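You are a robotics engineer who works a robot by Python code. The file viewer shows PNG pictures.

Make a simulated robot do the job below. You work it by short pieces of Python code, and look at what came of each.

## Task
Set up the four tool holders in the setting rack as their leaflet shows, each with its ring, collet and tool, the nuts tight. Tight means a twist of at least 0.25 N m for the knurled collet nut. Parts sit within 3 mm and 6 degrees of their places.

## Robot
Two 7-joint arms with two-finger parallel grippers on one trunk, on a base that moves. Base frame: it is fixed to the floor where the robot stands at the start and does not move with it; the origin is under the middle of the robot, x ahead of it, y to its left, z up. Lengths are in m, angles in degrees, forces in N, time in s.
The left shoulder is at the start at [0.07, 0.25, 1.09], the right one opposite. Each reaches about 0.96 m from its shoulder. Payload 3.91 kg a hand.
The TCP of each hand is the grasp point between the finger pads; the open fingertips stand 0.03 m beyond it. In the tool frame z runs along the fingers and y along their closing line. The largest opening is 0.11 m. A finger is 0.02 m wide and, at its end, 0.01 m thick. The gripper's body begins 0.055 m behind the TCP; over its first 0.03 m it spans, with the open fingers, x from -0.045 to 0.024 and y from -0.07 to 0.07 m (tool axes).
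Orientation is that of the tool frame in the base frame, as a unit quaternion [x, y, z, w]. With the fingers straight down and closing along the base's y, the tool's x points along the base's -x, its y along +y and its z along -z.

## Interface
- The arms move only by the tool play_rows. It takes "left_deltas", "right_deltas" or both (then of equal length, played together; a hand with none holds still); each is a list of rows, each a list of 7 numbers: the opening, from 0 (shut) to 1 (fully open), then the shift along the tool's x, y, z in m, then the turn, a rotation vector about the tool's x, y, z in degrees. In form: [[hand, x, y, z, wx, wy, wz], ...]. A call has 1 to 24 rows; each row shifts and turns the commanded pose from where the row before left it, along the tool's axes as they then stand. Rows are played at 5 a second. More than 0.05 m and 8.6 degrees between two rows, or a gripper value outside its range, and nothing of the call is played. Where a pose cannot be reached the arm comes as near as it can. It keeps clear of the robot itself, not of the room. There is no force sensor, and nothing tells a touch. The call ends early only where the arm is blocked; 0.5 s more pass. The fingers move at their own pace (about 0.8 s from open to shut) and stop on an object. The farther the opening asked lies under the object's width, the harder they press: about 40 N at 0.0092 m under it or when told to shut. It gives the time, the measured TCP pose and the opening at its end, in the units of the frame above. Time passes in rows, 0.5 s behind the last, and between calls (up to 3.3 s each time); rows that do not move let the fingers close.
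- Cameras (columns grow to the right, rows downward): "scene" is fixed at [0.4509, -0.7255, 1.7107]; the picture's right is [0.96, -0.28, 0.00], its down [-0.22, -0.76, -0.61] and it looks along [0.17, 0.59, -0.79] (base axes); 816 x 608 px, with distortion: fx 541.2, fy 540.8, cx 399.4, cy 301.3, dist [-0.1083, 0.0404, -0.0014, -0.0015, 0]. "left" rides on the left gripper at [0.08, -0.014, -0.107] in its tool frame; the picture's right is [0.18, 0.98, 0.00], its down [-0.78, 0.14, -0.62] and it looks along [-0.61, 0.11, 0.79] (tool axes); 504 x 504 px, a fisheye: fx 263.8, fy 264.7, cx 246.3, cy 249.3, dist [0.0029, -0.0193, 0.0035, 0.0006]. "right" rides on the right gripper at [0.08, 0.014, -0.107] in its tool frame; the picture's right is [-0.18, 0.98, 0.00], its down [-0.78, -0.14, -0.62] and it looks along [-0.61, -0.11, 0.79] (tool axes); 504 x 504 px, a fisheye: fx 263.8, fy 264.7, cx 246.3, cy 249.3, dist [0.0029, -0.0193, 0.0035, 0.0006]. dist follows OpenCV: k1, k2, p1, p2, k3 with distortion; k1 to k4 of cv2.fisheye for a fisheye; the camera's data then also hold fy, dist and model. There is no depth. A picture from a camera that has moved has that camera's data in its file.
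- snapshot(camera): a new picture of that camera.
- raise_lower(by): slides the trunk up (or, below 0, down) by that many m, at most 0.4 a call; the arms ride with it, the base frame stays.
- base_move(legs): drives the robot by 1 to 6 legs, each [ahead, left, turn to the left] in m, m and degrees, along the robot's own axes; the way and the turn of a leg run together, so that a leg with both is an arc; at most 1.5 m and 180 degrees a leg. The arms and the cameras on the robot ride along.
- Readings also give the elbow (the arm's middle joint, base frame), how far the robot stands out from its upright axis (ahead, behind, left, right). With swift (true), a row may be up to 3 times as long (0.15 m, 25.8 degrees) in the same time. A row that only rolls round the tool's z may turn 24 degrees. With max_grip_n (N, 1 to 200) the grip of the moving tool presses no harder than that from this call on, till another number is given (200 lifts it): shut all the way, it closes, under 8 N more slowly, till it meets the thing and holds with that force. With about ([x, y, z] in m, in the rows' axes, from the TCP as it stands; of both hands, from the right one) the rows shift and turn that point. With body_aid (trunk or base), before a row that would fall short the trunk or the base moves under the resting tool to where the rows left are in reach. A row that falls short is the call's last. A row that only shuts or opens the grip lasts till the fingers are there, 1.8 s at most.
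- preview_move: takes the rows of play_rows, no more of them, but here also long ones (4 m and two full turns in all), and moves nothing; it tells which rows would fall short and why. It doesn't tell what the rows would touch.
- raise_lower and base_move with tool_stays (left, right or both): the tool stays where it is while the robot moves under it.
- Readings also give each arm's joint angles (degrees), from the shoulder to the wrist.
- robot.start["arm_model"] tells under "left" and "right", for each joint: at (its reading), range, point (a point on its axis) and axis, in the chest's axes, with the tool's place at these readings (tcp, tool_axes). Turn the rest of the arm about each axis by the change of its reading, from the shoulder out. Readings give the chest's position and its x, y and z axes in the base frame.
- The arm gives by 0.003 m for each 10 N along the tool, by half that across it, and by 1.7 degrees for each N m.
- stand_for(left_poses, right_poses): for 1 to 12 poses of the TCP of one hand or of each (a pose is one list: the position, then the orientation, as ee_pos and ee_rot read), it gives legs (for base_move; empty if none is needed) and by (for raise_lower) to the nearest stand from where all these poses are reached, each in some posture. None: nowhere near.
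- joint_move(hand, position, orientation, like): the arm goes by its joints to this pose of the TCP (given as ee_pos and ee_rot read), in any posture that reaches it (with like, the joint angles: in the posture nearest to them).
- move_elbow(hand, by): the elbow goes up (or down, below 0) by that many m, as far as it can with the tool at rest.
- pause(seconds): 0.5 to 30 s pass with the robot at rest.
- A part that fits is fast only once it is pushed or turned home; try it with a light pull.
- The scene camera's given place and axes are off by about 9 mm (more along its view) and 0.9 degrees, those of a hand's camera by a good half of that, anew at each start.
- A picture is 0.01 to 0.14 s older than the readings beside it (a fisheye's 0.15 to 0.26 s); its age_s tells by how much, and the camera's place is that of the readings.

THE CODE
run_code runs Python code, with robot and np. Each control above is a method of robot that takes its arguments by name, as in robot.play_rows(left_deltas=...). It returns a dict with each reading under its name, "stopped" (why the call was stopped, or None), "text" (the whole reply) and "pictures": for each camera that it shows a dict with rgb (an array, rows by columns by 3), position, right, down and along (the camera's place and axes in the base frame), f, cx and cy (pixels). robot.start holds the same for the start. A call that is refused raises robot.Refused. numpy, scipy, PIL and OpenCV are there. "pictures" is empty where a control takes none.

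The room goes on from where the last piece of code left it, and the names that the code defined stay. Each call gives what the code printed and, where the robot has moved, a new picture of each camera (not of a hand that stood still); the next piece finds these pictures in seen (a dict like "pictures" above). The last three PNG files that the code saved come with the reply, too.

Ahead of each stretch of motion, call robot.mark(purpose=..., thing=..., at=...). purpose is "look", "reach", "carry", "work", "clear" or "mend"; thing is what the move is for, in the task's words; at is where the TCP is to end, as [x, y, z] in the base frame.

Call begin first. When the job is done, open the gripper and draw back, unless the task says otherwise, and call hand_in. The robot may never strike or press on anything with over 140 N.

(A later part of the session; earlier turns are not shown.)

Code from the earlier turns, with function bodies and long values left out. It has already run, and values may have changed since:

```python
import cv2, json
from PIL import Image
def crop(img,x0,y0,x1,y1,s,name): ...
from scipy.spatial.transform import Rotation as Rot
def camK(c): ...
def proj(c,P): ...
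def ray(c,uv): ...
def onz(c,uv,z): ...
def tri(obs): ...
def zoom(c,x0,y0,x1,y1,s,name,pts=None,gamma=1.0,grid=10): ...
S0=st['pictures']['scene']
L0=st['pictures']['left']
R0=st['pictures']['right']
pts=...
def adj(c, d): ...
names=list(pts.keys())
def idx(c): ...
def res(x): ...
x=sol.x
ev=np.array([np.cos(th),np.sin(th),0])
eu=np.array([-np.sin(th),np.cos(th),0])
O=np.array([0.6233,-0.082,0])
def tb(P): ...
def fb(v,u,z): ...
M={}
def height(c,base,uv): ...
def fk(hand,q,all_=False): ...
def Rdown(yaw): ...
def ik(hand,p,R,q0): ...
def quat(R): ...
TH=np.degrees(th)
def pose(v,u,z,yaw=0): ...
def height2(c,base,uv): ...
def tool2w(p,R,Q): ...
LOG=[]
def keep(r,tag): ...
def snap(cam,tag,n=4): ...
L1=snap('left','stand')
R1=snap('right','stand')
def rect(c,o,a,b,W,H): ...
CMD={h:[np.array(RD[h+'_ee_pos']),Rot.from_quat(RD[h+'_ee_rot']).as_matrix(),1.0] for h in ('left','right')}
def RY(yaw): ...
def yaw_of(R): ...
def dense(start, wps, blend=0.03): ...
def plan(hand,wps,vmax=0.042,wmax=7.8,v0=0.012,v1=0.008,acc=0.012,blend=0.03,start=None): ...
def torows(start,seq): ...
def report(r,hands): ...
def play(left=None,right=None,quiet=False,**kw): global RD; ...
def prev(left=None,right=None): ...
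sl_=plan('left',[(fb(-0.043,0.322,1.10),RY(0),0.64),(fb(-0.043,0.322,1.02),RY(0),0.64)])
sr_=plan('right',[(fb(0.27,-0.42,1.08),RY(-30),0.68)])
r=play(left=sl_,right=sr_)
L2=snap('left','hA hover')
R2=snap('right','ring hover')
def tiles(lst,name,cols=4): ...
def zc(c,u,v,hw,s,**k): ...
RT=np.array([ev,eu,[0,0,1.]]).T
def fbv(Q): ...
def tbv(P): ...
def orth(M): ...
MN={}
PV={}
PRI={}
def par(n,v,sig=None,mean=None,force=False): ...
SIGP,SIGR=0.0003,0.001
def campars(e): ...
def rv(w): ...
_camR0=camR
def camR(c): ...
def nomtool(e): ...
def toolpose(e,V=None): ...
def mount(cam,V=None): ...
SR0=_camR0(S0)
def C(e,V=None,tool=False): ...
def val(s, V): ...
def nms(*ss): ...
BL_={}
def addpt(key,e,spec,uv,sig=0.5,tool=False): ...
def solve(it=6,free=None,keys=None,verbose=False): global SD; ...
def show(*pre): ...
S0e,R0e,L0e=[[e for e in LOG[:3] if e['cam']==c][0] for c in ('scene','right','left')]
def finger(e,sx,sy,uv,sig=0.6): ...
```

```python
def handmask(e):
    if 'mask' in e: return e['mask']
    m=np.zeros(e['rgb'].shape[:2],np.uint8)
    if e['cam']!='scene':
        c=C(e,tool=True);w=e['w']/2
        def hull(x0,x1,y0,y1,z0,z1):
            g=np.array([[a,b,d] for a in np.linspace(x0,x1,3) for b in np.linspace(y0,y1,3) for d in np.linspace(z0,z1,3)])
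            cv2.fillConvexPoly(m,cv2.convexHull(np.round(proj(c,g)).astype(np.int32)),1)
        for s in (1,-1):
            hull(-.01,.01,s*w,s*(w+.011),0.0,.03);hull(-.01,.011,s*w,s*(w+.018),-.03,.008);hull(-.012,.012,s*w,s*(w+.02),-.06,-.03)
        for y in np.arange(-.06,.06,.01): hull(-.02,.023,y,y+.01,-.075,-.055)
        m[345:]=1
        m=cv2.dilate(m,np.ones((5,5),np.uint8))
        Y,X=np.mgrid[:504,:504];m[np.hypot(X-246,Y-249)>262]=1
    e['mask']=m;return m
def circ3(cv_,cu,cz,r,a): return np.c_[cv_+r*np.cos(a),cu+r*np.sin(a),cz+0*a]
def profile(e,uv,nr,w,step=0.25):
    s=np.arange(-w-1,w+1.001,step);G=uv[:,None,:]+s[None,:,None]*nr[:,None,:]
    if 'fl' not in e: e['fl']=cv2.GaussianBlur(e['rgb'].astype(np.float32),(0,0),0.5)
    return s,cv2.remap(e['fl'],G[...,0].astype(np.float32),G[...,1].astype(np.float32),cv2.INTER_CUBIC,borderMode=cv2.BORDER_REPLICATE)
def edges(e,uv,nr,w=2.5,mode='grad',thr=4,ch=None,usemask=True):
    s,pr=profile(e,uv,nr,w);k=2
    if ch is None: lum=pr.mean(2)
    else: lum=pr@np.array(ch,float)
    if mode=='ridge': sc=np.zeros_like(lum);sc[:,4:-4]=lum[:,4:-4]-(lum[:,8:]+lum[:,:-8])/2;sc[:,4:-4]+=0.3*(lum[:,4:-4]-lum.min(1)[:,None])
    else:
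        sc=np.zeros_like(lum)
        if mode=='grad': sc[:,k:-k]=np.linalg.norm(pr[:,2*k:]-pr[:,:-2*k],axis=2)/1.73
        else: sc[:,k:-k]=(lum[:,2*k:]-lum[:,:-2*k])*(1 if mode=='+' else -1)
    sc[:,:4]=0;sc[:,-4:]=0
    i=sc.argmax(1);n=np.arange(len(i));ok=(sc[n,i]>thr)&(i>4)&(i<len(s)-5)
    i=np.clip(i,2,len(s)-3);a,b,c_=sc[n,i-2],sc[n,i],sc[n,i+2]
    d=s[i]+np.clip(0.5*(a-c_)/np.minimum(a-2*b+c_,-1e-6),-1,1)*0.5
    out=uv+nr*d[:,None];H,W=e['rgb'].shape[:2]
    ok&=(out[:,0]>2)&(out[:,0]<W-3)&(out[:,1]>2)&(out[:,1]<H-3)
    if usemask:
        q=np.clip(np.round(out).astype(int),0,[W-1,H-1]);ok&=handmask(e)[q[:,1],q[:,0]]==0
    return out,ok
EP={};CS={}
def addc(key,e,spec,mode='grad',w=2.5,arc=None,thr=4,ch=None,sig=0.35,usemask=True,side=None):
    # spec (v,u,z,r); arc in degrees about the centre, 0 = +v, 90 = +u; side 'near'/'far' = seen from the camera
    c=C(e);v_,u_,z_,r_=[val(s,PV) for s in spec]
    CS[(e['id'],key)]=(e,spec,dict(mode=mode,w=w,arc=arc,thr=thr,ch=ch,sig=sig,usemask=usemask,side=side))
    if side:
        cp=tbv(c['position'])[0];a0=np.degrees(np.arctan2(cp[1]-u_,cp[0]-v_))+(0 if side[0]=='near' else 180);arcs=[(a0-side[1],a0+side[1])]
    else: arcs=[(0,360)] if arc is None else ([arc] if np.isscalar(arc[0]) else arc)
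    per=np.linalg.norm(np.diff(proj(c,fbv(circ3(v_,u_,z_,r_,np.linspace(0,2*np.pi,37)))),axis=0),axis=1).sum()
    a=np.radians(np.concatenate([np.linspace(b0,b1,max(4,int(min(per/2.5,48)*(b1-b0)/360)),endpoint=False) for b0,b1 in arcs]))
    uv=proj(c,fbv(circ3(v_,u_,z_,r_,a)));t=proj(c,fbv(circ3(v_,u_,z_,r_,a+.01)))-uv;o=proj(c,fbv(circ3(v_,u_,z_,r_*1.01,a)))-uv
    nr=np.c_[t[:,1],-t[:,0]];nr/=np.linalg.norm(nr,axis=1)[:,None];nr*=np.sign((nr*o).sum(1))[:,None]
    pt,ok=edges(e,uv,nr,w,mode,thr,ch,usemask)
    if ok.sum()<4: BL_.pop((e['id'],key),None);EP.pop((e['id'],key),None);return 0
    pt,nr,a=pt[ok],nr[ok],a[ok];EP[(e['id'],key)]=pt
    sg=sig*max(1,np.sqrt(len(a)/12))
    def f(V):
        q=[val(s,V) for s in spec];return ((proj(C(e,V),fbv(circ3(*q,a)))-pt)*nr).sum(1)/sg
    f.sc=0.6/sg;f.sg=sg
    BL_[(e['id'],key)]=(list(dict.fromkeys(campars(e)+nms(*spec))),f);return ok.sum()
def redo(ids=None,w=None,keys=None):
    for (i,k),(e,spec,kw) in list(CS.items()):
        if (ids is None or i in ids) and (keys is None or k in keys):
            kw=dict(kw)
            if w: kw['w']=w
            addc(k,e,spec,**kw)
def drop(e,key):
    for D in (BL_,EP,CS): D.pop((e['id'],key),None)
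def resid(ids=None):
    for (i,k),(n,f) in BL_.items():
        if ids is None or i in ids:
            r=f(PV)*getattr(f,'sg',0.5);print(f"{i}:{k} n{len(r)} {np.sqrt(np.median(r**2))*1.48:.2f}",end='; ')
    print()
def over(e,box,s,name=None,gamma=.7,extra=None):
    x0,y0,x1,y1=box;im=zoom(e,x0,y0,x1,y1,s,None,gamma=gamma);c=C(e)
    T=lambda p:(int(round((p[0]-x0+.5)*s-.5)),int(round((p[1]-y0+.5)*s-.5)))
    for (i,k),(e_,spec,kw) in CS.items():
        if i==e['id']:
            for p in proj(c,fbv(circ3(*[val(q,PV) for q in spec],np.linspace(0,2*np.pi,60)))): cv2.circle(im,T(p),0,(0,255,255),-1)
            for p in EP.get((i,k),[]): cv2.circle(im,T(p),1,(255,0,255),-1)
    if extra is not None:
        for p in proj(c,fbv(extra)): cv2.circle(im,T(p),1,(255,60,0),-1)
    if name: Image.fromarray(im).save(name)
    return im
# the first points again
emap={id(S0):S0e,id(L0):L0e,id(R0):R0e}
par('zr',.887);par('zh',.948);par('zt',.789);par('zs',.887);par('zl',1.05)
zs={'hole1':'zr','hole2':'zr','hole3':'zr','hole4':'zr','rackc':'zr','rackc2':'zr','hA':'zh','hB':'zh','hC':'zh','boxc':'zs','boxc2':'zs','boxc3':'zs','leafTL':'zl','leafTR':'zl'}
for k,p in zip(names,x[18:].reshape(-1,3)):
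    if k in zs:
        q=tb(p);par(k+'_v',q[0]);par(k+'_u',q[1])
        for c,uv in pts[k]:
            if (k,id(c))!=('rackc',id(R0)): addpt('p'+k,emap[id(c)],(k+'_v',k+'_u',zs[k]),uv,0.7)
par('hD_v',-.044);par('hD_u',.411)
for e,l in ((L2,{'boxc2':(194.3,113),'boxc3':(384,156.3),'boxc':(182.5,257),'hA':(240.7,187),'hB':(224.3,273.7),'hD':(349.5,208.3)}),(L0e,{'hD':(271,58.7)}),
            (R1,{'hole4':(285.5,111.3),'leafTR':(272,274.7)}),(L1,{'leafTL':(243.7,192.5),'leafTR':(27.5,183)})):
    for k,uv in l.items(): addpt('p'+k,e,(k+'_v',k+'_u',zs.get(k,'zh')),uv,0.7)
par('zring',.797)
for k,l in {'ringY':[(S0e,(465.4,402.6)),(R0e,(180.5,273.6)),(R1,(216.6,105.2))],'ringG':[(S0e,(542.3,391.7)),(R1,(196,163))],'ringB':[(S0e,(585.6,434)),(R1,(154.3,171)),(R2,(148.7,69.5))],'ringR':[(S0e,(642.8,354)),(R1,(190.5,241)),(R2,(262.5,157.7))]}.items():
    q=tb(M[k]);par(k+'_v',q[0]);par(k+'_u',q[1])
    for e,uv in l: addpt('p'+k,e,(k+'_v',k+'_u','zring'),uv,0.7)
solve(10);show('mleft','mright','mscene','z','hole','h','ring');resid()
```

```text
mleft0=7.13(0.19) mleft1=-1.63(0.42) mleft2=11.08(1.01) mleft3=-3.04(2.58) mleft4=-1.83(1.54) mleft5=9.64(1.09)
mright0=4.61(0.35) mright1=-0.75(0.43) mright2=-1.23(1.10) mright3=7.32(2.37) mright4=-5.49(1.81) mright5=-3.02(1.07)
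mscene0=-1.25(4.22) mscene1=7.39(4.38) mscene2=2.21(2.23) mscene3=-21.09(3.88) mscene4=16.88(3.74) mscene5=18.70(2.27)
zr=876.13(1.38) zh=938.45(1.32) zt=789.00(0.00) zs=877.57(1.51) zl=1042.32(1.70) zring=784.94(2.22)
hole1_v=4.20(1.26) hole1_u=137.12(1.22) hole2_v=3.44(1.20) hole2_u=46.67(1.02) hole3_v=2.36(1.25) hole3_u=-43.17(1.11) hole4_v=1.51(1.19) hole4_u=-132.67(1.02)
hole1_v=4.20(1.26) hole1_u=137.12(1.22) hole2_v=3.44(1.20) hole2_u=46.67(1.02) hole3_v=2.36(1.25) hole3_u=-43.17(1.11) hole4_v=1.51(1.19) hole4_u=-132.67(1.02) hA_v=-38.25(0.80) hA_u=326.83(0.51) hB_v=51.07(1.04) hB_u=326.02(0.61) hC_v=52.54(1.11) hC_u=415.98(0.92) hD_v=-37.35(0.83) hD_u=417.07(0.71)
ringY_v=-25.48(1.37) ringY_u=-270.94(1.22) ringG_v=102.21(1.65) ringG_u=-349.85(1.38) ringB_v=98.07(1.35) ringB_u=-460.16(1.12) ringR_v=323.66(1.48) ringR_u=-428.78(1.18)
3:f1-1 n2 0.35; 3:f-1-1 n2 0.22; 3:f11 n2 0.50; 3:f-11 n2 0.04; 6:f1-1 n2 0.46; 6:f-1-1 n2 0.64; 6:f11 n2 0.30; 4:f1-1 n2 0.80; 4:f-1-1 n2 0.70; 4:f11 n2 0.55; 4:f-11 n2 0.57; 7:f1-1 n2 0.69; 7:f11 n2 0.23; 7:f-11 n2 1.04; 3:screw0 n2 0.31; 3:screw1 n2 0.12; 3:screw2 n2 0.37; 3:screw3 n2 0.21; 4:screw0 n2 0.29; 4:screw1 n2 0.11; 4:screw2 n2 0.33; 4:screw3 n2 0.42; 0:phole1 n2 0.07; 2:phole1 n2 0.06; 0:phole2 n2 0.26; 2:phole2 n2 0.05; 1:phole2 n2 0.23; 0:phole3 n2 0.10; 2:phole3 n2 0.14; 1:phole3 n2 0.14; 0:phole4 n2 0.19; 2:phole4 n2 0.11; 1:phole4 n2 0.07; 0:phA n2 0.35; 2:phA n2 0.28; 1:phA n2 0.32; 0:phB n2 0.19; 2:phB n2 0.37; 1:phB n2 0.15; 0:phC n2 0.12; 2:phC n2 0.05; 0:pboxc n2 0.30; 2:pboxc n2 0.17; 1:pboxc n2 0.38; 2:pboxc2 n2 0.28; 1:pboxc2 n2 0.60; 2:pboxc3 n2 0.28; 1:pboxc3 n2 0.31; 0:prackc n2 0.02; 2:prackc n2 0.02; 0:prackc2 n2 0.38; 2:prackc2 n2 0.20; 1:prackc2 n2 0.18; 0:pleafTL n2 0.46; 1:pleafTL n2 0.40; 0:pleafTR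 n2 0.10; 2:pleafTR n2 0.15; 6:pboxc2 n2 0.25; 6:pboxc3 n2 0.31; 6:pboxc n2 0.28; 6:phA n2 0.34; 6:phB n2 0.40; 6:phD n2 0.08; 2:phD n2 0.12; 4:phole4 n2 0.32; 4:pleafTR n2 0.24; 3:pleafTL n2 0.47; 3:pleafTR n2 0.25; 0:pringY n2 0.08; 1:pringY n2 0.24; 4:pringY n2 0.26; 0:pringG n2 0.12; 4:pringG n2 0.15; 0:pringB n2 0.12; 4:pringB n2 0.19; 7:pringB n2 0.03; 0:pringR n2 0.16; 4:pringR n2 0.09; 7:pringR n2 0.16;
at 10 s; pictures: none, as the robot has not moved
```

```python
par('rhole',.0225);par('rrim',.0178);par('rringo',.0275);par('rfl',.0315);par('zfl',.894)
for e in (S0e,L0e,R0e,L1,R1,L2):
    for i in (1,2,3,4):
        uv=proj(C(e),fbv([PV[f'hole{i}_v'],PV[f'hole{i}_u'],PV['zr']]))[0]
        if 5<uv[0]<(800 if e is S0e else 499) and not (e is R0e and i==1):
            addc(f'hole{i}',e,(f'hole{i}_v',f'hole{i}_u','zr','rhole'),mode='+',ch=(-0.3,0.2,1.0),w=2.5)
for e,l in ((L0e,'ABCD'),(L1,'ABCD'),(L2,'ABD'),(R0e,'AB'),(R1,'AB')):
    for k in l: addc('rim'+k,e,(f'h{k}_v',f'h{k}_u','zh','rrim'),mode='ridge',w=2.5,thr=12)
def fit(n=2,**k):
    for i in range(n): solve(3);redo(**k)
    solve(4)
fit(2)
show('mleft','mright','mscene','z','h','ring','r');resid()
over(L2,(0,80,400,320),4,'a.png');over(R1,(250,70,504,170),6,'b.png');over(L1,(70,10,400,130),4,'c.png')
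```

```text
mleft0=7.30(0.13) mleft1=-1.83(0.29) mleft2=10.72(0.93) mleft3=-4.45(1.24) mleft4=-3.56(1.01) mleft5=9.19(0.86)
mright0=4.55(0.28) mright1=-1.03(0.31) mright2=-1.65(1.01) mright3=5.10(1.34) mright4=-5.06(1.29) mright5=-3.18(0.80)
mscene0=-2.48(3.25) mscene1=4.85(3.54) mscene2=2.20(1.82) mscene3=-22.04(3.32) mscene4=17.91(2.99) mscene5=18.27(1.96)
zr=878.52(0.96) zh=940.78(0.93) zt=789.00(0.00) zs=878.72(1.32) zl=1044.29(1.36) zring=787.10(1.85) zfl=894.00(0.00)
hole1_v=4.40(0.57) hole1_u=136.84(0.30) hole2_v=3.35(0.60) hole2_u=47.02(0.32) hole3_v=2.32(0.63) hole3_u=-42.81(0.35) hole4_v=1.49(0.67) hole4_u=-132.67(0.40) hA_v=-38.35(0.52) hA_u=327.01(0.26) hB_v=51.26(0.56) hB_u=325.82(0.28) hC_v=52.19(0.58) hC_u=415.67(0.35) hD_v=-37.33(0.55) hD_u=416.75(0.33)
ringY_v=-25.09(1.22) ringY_u=-270.50(1.04) ringG_v=102.48(1.51) ringG_u=-349.35(1.22) ringB_v=98.68(1.16) ringB_u=-459.66(1.00) ringR_v=323.61(1.37) ringR_u=-428.43(1.06)
rackc_v=48.47(1.11) rackc_u=187.37(1.08) rackc2_v=-39.55(0.95) rackc2_u=187.23(0.86) ringY_v=-25.09(1.22) ringY_u=-270.50(1.04) ringG_v=102.48(1.51) ringG_u=-349.35(1.22) ringB_v=98.68(1.16) ringB_u=-459.66(1.00) ringR_v=323.61(1.37) ringR_u=-428.43(1.06) rhole=22.55(0.05) rrim=17.91(0.05) rringo=27.50(0.00) rfl=31.50(0.00)
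3:f1-1 n2 0.20; 3:f-1-1 n2 0.27; 3:f11 n2 0.68; 3:f-11 n2 0.19; 6:f1-1 n2 0.58; 6:f-1-1 n2 0.71; 6:f11 n2 0.38; 4:f1-1 n2 0.87; 4:f-1-1 n2 0.79; 4:f11 n2 0.56; 4:f-11 n2 0.60; 7:f1-1 n2 0.64; 7:f11 n2 0.29; 7:f-11 n2 1.02; 3:screw0 n2 0.50; 3:screw1 n2 0.17; 3:screw2 n2 0.54; 3:screw3 n2 0.07; 4:screw0 n2 0.25; 4:screw1 n2 0.16; 4:screw2 n2 0.27; 4:screw3 n2 0.54; 0:phole1 n2 0.18; 2:phole1 n2 0.42; 0:phole2 n2 0.18; 2:phole2 n2 0.24; 1:phole2 n2 0.45; 0:phole3 n2 0.05; 2:phole3 n2 0.18; 1:phole3 n2 0.33; 0:phole4 n2 0.13; 2:phole4 n2 0.22; 1:phole4 n2 0.28; 0:phA n2 0.06; 2:phA n2 0.15; 1:phA n2 0.30; 0:phB n2 0.17; 2:phB n2 0.55; 1:phB n2 0.54; 0:phC n2 0.25; 2:phC n2 0.35; 0:pboxc n2 0.11; 2:pboxc n2 0.12; 1:pboxc n2 0.49; 2:pboxc2 n2 0.24; 1:pboxc2 n2 0.56; 2:pboxc3 n2 0.23; 1:pboxc3 n2 0.34; 0:prackc n2 0.18; 2:prackc n2 0.14; 0:prackc2 n2 0.38; 2:prackc2 n2 0.42; 1:prackc2 n2 0.19; 0:pleafTL n2 0.44; 1:pleafTL n2 0.18; 0:pleafTR n2 0.28; 2:pleafTR n2 0.31; 6:pboxc2 n2 0.18; 6:pboxc3 n2 0.18; 6:pboxc n2 0.25; 6:phA n2 1.27; 6:phB n2 1.50; 6:phD n2 1.15; 2:phD n2 0.19; 4:phole4 n2 0.11; 4:pleafTR n2 0.23; 3:pleafTL n2 0.15; 3:pleafTR n2 0.11; 0:pringY n2 0.04; 1:pringY n2 0.23; 4:pringY n2 0.25; 0:pringG n2 0.05; 4:pringG n2 0.06; 0:pringB n2 0.18; 4:pringB n2 0.22; 7:pringB n2 0.21; 0:pringR n2 0.30; 4:pringR n2 0.05; 7:pringR n2 0.23; 0:hole1 n21 0.26; 0:hole2 n23 0.11; 0:hole3 n26 0.15; 0:hole4 n26 0.21; 2:hole1 n31 0.10; 2:hole2 n26 0.11; 2:hole3 n22 0.14; 2:hole4 n19 0.25; 1:hole2 n28 0.16; 1:hole3 n27 0.18; 1:hole4 n23 0.31; 3:hole1 n28 0.23; 3:hole2 n27 0.09; 3:hole3 n25 0.12; 3:hole4 n23 0.24; 4:hole1 n23 0.12; 4:hole2 n25 0.16; 4:hole3 n27 0.24; 4:hole4 n29 0.26; 6:hole1 n40 0.13; 6:hole2 n33 0.16; 2:rimA n38 0.20; 2:rimB n36 0.13; 2:rimC n36 0.16; 2:rimD n39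 0.17; 3:rimA n24 0.09; 3:rimB n24 0.13; 3:rimC n22 0.11; 3:rimD n22 0.15; 6:rimA n36 0.19; 6:rimB n41 0.25; 6:rimD n48 0.16; 1:rimA n22 0.28; 1:rimB n19 1.49; 4:rimB n9 0.19;
at 10 s; pictures: a.png, b.png, c.png
```

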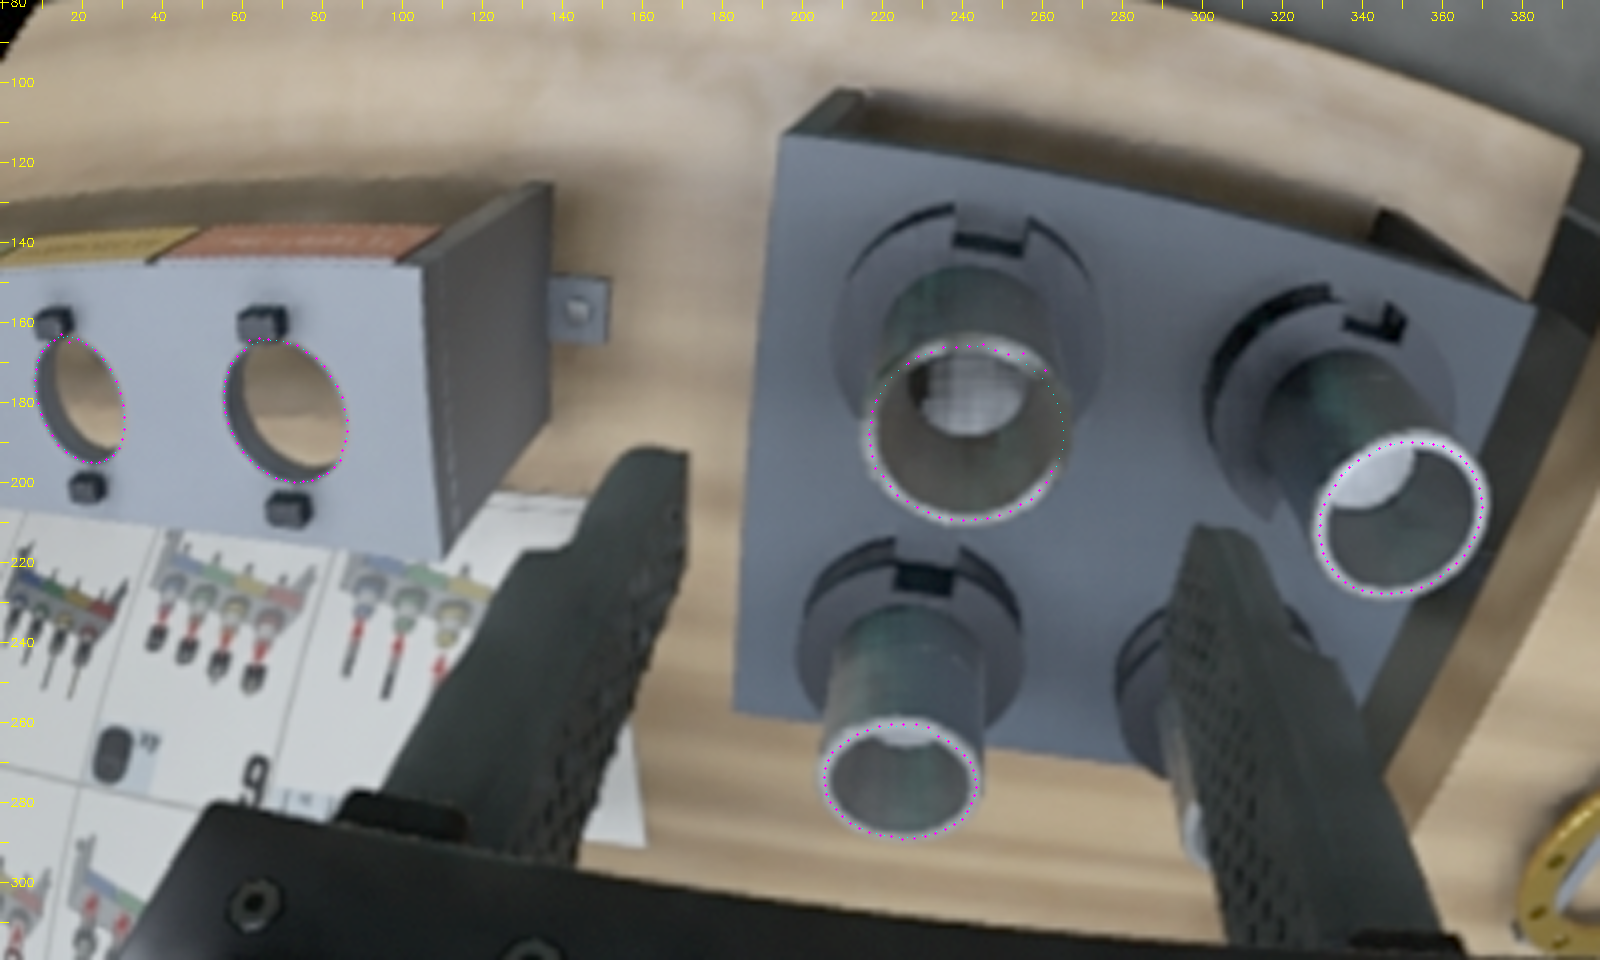

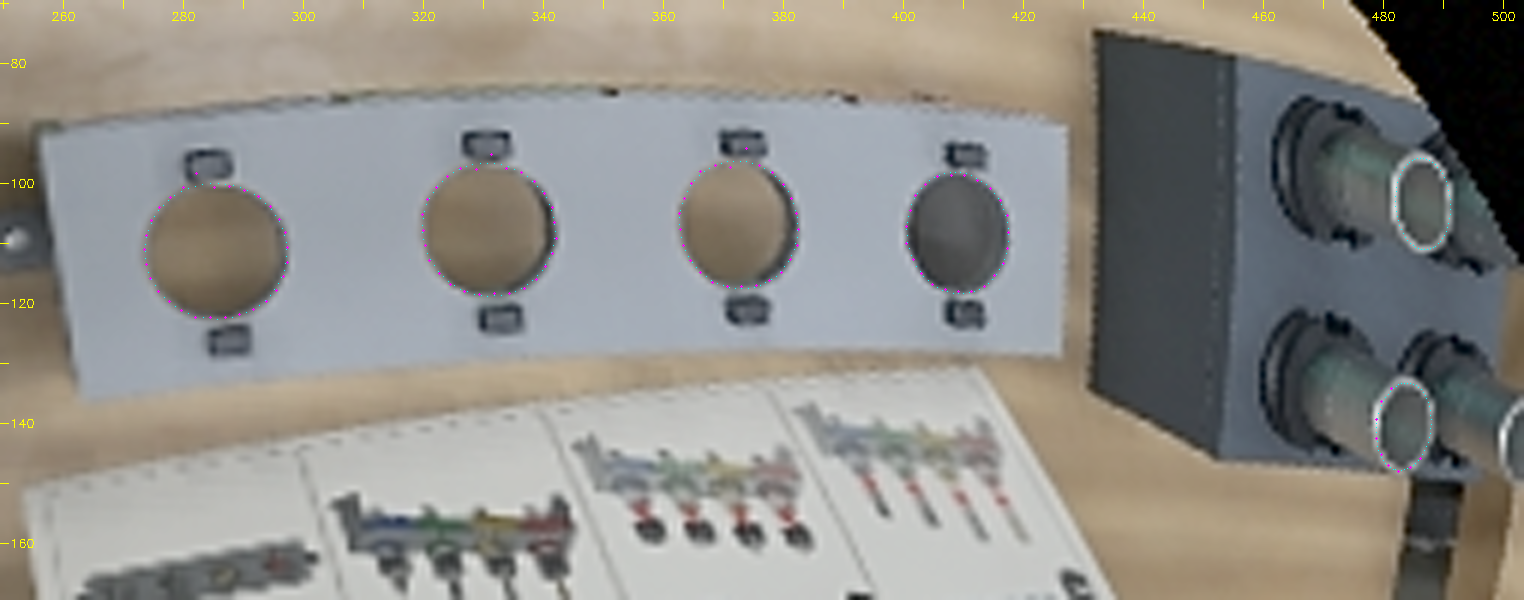

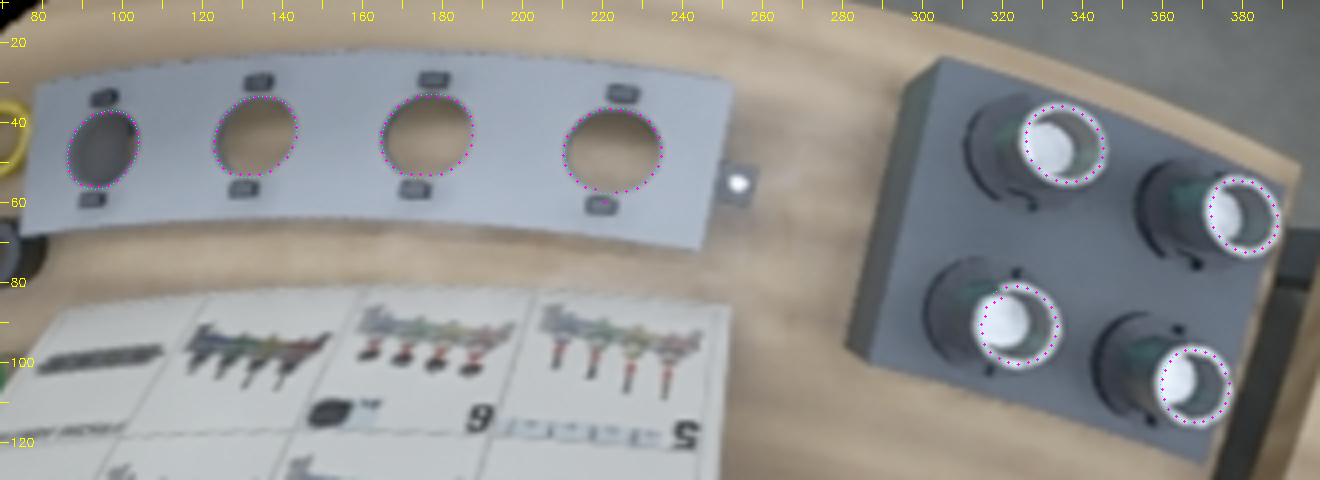

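```python
for k in list(BL_):
    if k[1] in ('phA','phB','phC','phD','phole1','phole2','phole3','phole4') and k[0]!=0: BL_.pop(k)
drop(R0e,'rimB');solve(4)
def top(e,v,u,z,half,px=10,gamma=.6,circles=(),lines=True,V=None):
    # view from above, +v up, +u left; px per mm
    W=int(2*half*1000*px);im=rect(C(e,V),fb(v+half,u+half,z),-2*half*eu,-2*half*ev,W,W)
    im=(255*(im/255.)**gamma).astype(np.uint8).copy()
    for r_ in circles:
        for a in np.linspace(0,2*np.pi,90): cv2.circle(im,(int(W/2+r_*1000*px*np.cos(a)),int(W/2+r_*1000*px*np.sin(a))),0,(255,255,0),-1)
    if lines:
        for d in range(-int(half*1000)//5*5,int(half*1000),5):
            X=int(W/2+d*px);cv2.line(im,(X,0),(X,10 if d%10 else 18),(255,255,0),1);cv2.line(im,(0,X),(10 if d%10 else 18,X),(255,255,0),1)
        for t in range(0,W,8): im[t,W//2]=(255,0,255);im[W//2,t]=(255,0,255)
    return im
g=lambda *n:[PV[k] for k in n]
tiles([top(L2,*g(f'h{k}_v',f'h{k}_u'),.8945,.04,6,circles=(.0315,)) for k in 'ABD']+[top(e,*g(f'hole{i}_v',f'hole{i}_u'),.8845,.04,6,circles=()) for e,i in ((L2,1),(L0e,1),(R1,4))],'a.png',3)
tiles([top(L0e,*g(f'h{k}_v',f'h{k}_u'),.8945,.04,6,circles=(.0315,)) for k in 'ABCD'],'b.png',2)
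show('h','z');print(tbv(toolpose(L2)[0]))
```

```text
hole1_v=4.43(0.58) hole1_u=136.87(0.30) hole2_v=3.40(0.60) hole2_u=47.06(0.33) hole3_v=2.36(0.64) hole3_u=-42.76(0.36) hole4_v=1.53(0.68) hole4_u=-132.62(0.40) hA_v=-38.32(0.52) hA_u=327.01(0.26) hB_v=51.26(0.56) hB_u=325.83(0.28) hC_v=52.19(0.58) hC_u=415.64(0.35) hD_v=-37.30(0.55) hD_u=416.71(0.34)
zr=878.54(0.96) zh=940.85(0.94) zt=789.00(0.00) zs=878.78(1.32) zl=1044.30(1.36) zring=787.01(1.85) zfl=894.00(0.00)
[[-0.0446  0.322   1.0207]]
at 10 s; pictures: a.png, b.png
```

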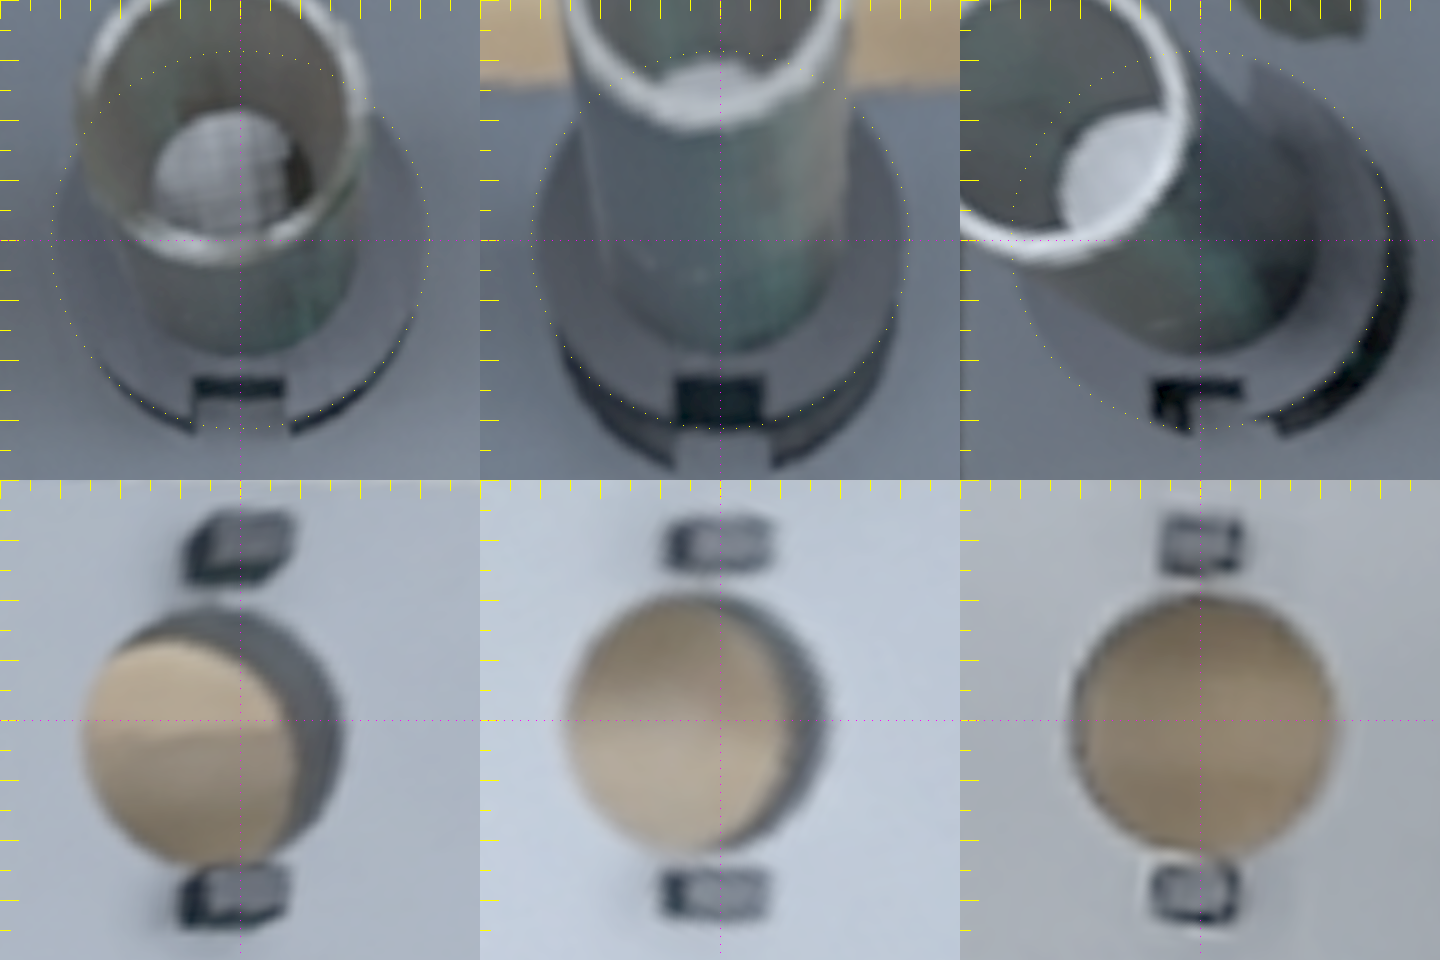

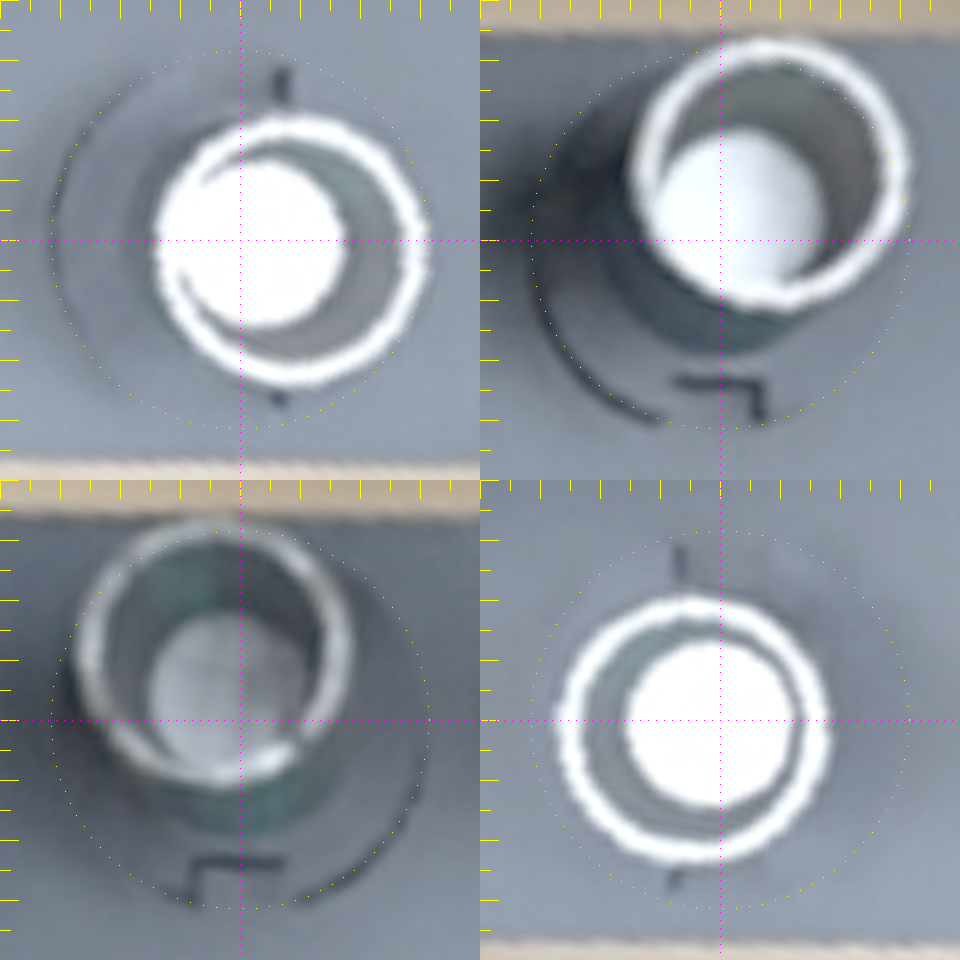

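```python
Y0=-0.65
def sync(h,e):
    p,R=toolpose(e);CMD[h][0]=p;CMD[h][1]=R
def where(e):
    p,R=toolpose(e);R0_=Rdown(TH+yaw_of(R))
    print(e['id'],e['cam'],'TCP',np.round(tbv(p)[0]*1000,1),'yaw %.2f'%yaw_of(R),'lean v,u',np.round(np.degrees(RT.T@R[:,2])[:2],2),'reading',np.round(tbv(e['p'])[0]*1000,1),'corr',np.round([PV.get(f"e{e['id']}_{i}",0)*1000 for i in range(6)],2))
sync('left',L2)
v_,u_=g('hA_v','hA_u')
robot.mark(purpose='reach',thing='first tool holder',at=list(fb(v_,u_,.942)))
r=play(left=plan('left',[(fb(v_,u_,.985),RY(Y0),0.6),(fb(v_,u_,.942),RY(Y0),0.55)],vmax=.03))
L3=snap('left','hA pre');where(L3)
for k in 'ABD': addc('rim'+k,L3,(f'h{k}_v',f'h{k}_u','zh','rrim'),mode='ridge',w=3,thr=12)
for i in (1,2): addc(f'hole{i}',L3,(f'hole{i}_v',f'hole{i}_u','zr','rhole'),mode='+',ch=(-0.3,0.2,1.0),w=2.5)
over(L3,(0,100,420,330),3,'a.png')
```

```text
left t 11.1 tb [-0.0385  0.3257  0.9425] yaw -1.0 err mm [-0.2 -1.3  0.5] deg [ 0.09  0.13 -0.37] w 0.0611 q [81.4, 87.6, -103.3, 132.4, 74.5, -74.4, 45.8] elb [-0.2986  0.574   1.2388]
8 left TCP [-38.3 325.6 942.1] yaw -1.14 lean v,u [-0.26  0.08] reading [-38.5 325.7 942.5] corr [0 0 0 0 0 0]
at 11 s; pictures: scene, left, a.png
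```

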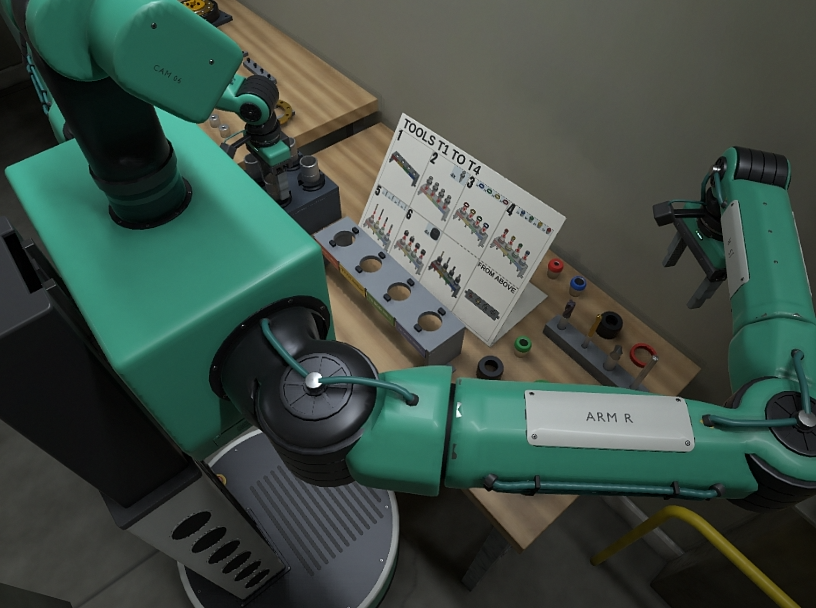

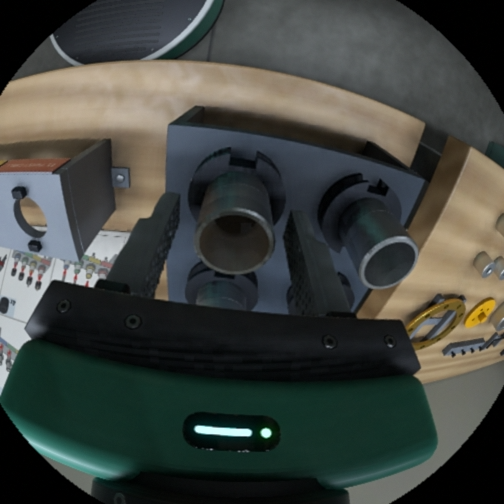

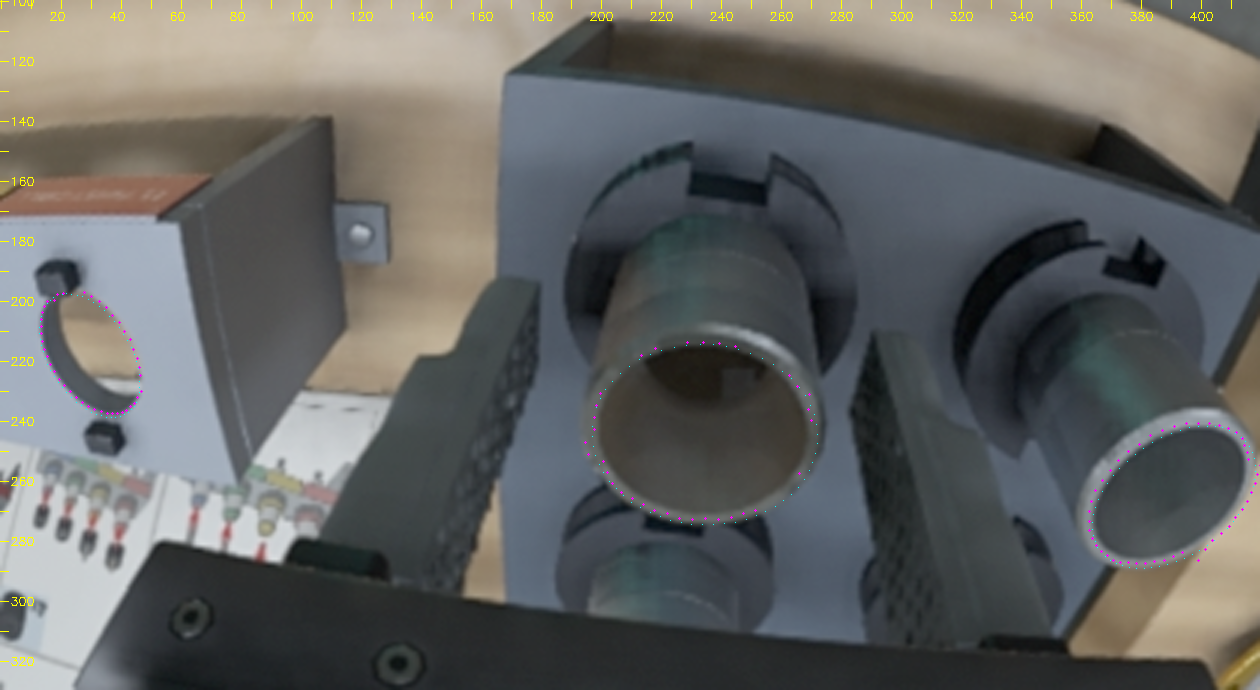

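```python
par('rbore',.0166)
for e in (L2,L3):
    for k in 'ABD':
        drop(e,'rim'+k)
        if not(e is L3 and k=='B'): addc('bore'+k,e,(f'h{k}_v',f'h{k}_u','zh','rbore'),mode='+',w=3,thr=4)
for k,uv in (('boxc2',(167.7,124.3)),('rackc2',(59.3,173.7)),('rackc',(79.5,263))): addpt('p'+k,L3,(k+'_v',k+'_u',zs[k]),uv,0.7)
for k,uv in (('rackc2',(104.5,146)),('rackc',(110,219.5))): addpt('p'+k,L2,(k+'_v',k+'_u',zs[k]),uv,0.7)
par('bolt_v',0.004);par('bolt_u',.2);par('bolt_z',.785)
for e,uv in ((L0e,(147.5,119)),(L1,(254,55.3)),(L2,(143.7,157)),(L3,(120,177.3))): addpt('bolt',e,('bolt_v','bolt_u','bolt_z'),uv,0.7)
finger(L3,1,-1,(179.3,193.7));finger(L3,1,1,(290,209.5));finger(L3,-1,1,(282.7,237))
fit(2);show('mleft','mright','z','h','rb','bolt');resid([6,8])
for e in (L0e,L1,L2,L3,R0e,R1,R2): where(e)
over(L3,(150,130,430,300),5,'a.png')
```

```text
mleft0=7.29(0.13) mleft1=-1.97(0.28) mleft2=10.81(0.88) mleft3=-4.90(1.11) mleft4=-3.20(0.96) mleft5=8.95(0.84)
mright0=4.57(0.26) mright1=-1.15(0.29) mright2=-1.51(0.94) mright3=4.94(1.26) mright4=-5.63(1.25) mright5=-3.28(0.79)
zr=877.68(0.88) zh=939.99(0.85) zt=789.00(0.00) zs=877.79(1.24) zl=1043.64(1.31) zring=786.72(1.82) zfl=894.00(0.00)
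hole1_v=4.56(0.52) hole1_u=136.65(0.27) hole2_v=3.57(0.55) hole2_u=46.74(0.29) hole3_v=2.55(0.59) hole3_u=-43.18(0.32) hole4_v=1.73(0.63) hole4_u=-133.13(0.37) hA_v=-38.30(0.48) hA_u=326.99(0.21) hB_v=51.56(0.52) hB_u=325.84(0.24) hC_v=52.40(0.54) hC_u=415.82(0.30) hD_v=-37.21(0.50) hD_u=416.79(0.28)
rbore=16.77(0.05)
bolt_v=4.75(1.04) bolt_u=197.81(1.02) bolt_z=783.31(2.47)
6:f1-1 n2 0.55; 6:f-1-1 n2 0.74; 6:f11 n2 0.50; 6:pboxc2 n2 0.41; 6:pboxc3 n2 0.21; 6:pboxc n2 0.26; 6:hole1 n40 0.13; 6:hole2 n33 0.17; 8:hole1 n44 0.22; 6:boreA n41 0.16; 6:boreB n35 0.27; 6:boreD n45 0.19; 8:boreA n46 0.19; 8:boreD n48 0.19; 8:pboxc2 n2 0.23; 8:prackc2 n2 0.35; 8:prackc n2 1.14; 6:prackc2 n2 0.28; 6:prackc n2 0.74; 6:bolt n2 0.16; 8:bolt n2 0.13; 8:f1-1 n2 0.94; 8:f11 n2 0.51; 8:f-11 n2 0.57; 
2 left TCP [  47.6  362.2 1154.5] yaw -22.37 lean v,u [-0.19 -0.02] reading [  48.   361.9 1154.3] corr [-0.35 -0.27  0.11 -0.12  1.16 -0.21]
3 left TCP [ 127.6  194.7 1315.1] yaw 0.10 lean v,u [-0.06 -0.13] reading [ 129.4  195.4 1315.1] corr [ 0.34 -0.18 -0.27 -0.67 -1.63  0.08]
6 left TCP [ -44.6  321.9 1020.4] yaw 0.16 lean v,u [0.   0.25] reading [ -43.9  321.1 1020.9] corr [ 0.01  0.24 -0.43  0.04  0.22 -0.18]
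8 left TCP [-38.3 325.9 942.7] yaw -1.11 lean v,u [-0.25  0.06] reading [-38.5 325.7 942.5] corr [-0.05  0.33  0.66 -0.24 -0.24  0.48]
1 right TCP [-222.8   37.3 1123.4] yaw -22.31 lean v,u [-0.1   0.06] reading [-223.4   37.5 1123.5] corr [-0.08  0.08 -0.02 -0.04  0.17  0.42]
4 right TCP [   3.3 -208.7 1283.1] yaw 0.21 lean v,u [-0.05 -0.11] reading [   1.6 -208.4 1283.4] corr [ 0.16 -0.21 -0.04 -0.77 -0.62 -0.1 ]
7 right TCP [ 271.5 -420.  1080.8] yaw -30.04 lean v,u [-0.09 -0.01] reading [ 271.6 -420.5 1080. ] corr [-0.03  0.02 -0.    0.05  0.1  -0.  ]
at 11 s; pictures: a.png
```

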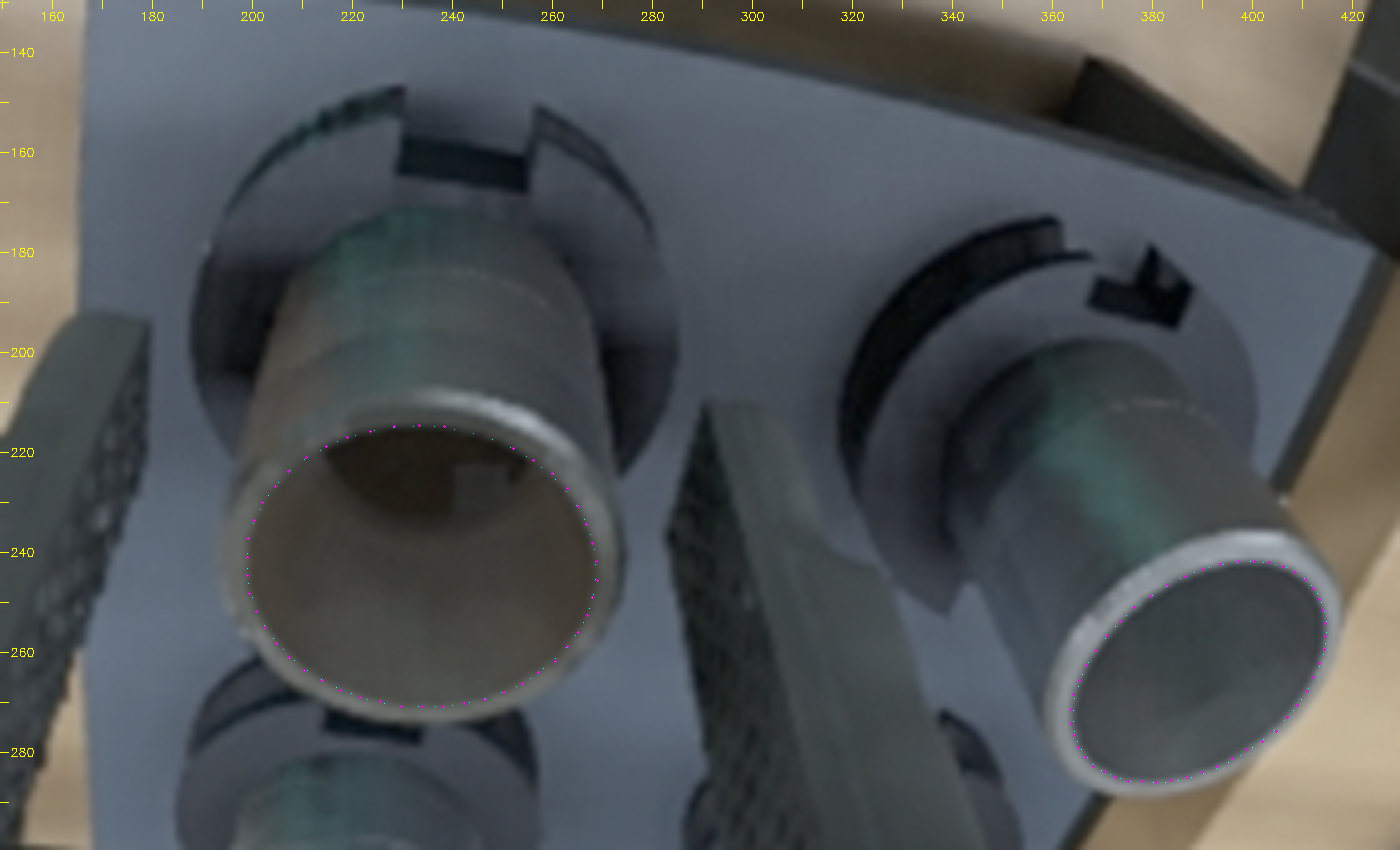

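```python
sync('left',L3)
v_,u_=g('hA_v','hA_u');zg=tbv(CMD['left'][0])[0,2]
robot.mark(purpose='reach',thing='first tool holder',at=list(fb(v_,u_,zg)))
r=play(left=[(fb(v_,u_,zg),CMD['left'][1],0.4),(fb(v_,u_,zg),CMD['left'][1],0.2),(fb(v_,u_,zg),CMD['left'][1],0.2)])
L4=snap('left','hA gripped');where(L4)
if 0.033<r['left_gripper_width']<0.04:
    hv,hu=g('hole4_v','hole4_u');Rg=CMD['left'][1]
    robot.mark(purpose='carry',thing='first tool holder',at=list(fb(hv,hu,.942)))
    r=play(left=plan('left',[(fb(v_,u_,1.085),Rg,0.2),(fb(hv,hu,1.085),Rg,0.2),(fb(hv,hu,1.055),Rg,0.2)],v0=.004,acc=.008,blend=.035))
    L5=snap('left','hole4 hover');where(L5)
    zoom(L5,100,80,420,320,4,'a.png',gamma=.7)
```

```text
left t 12.0 tb [-0.0388  0.3274  0.9422] yaw -1.0 err mm [-0.5  0.4 -0.5] deg [-0.   -0.03  0.09] w 0.0397 q [81.3, 87.8, -103.2, 132.4, 74.7, -74.3, 45.6] elb [-0.2966  0.5718  1.24  ]
9 left TCP [-38.  326.2 941.6] yaw -0.92 lean v,u [-0.28  0.06] reading [-38.8 327.4 942.2] corr [0 0 0 0 0 0]
left t 17.2 tb [ 0.0039 -0.1316  1.0551] yaw -1.0 err mm [2.1 1.5 0.1] deg [ 0.04 -0.25  0.09] w 0.0397 q [96.3, 11.4, -95.7, 115.3, 93.5, -83.4, 102.2] elb [0.0618 0.2334 1.2866]
10 left TCP [   3.3 -132.1 1056.1] yaw -0.99 lean v,u [-0.15 -0.07] reading [   3.9 -131.6 1055.1] corr [0 0 0 0 0 0]
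at 17 s; pictures: scene, left, a.png
```

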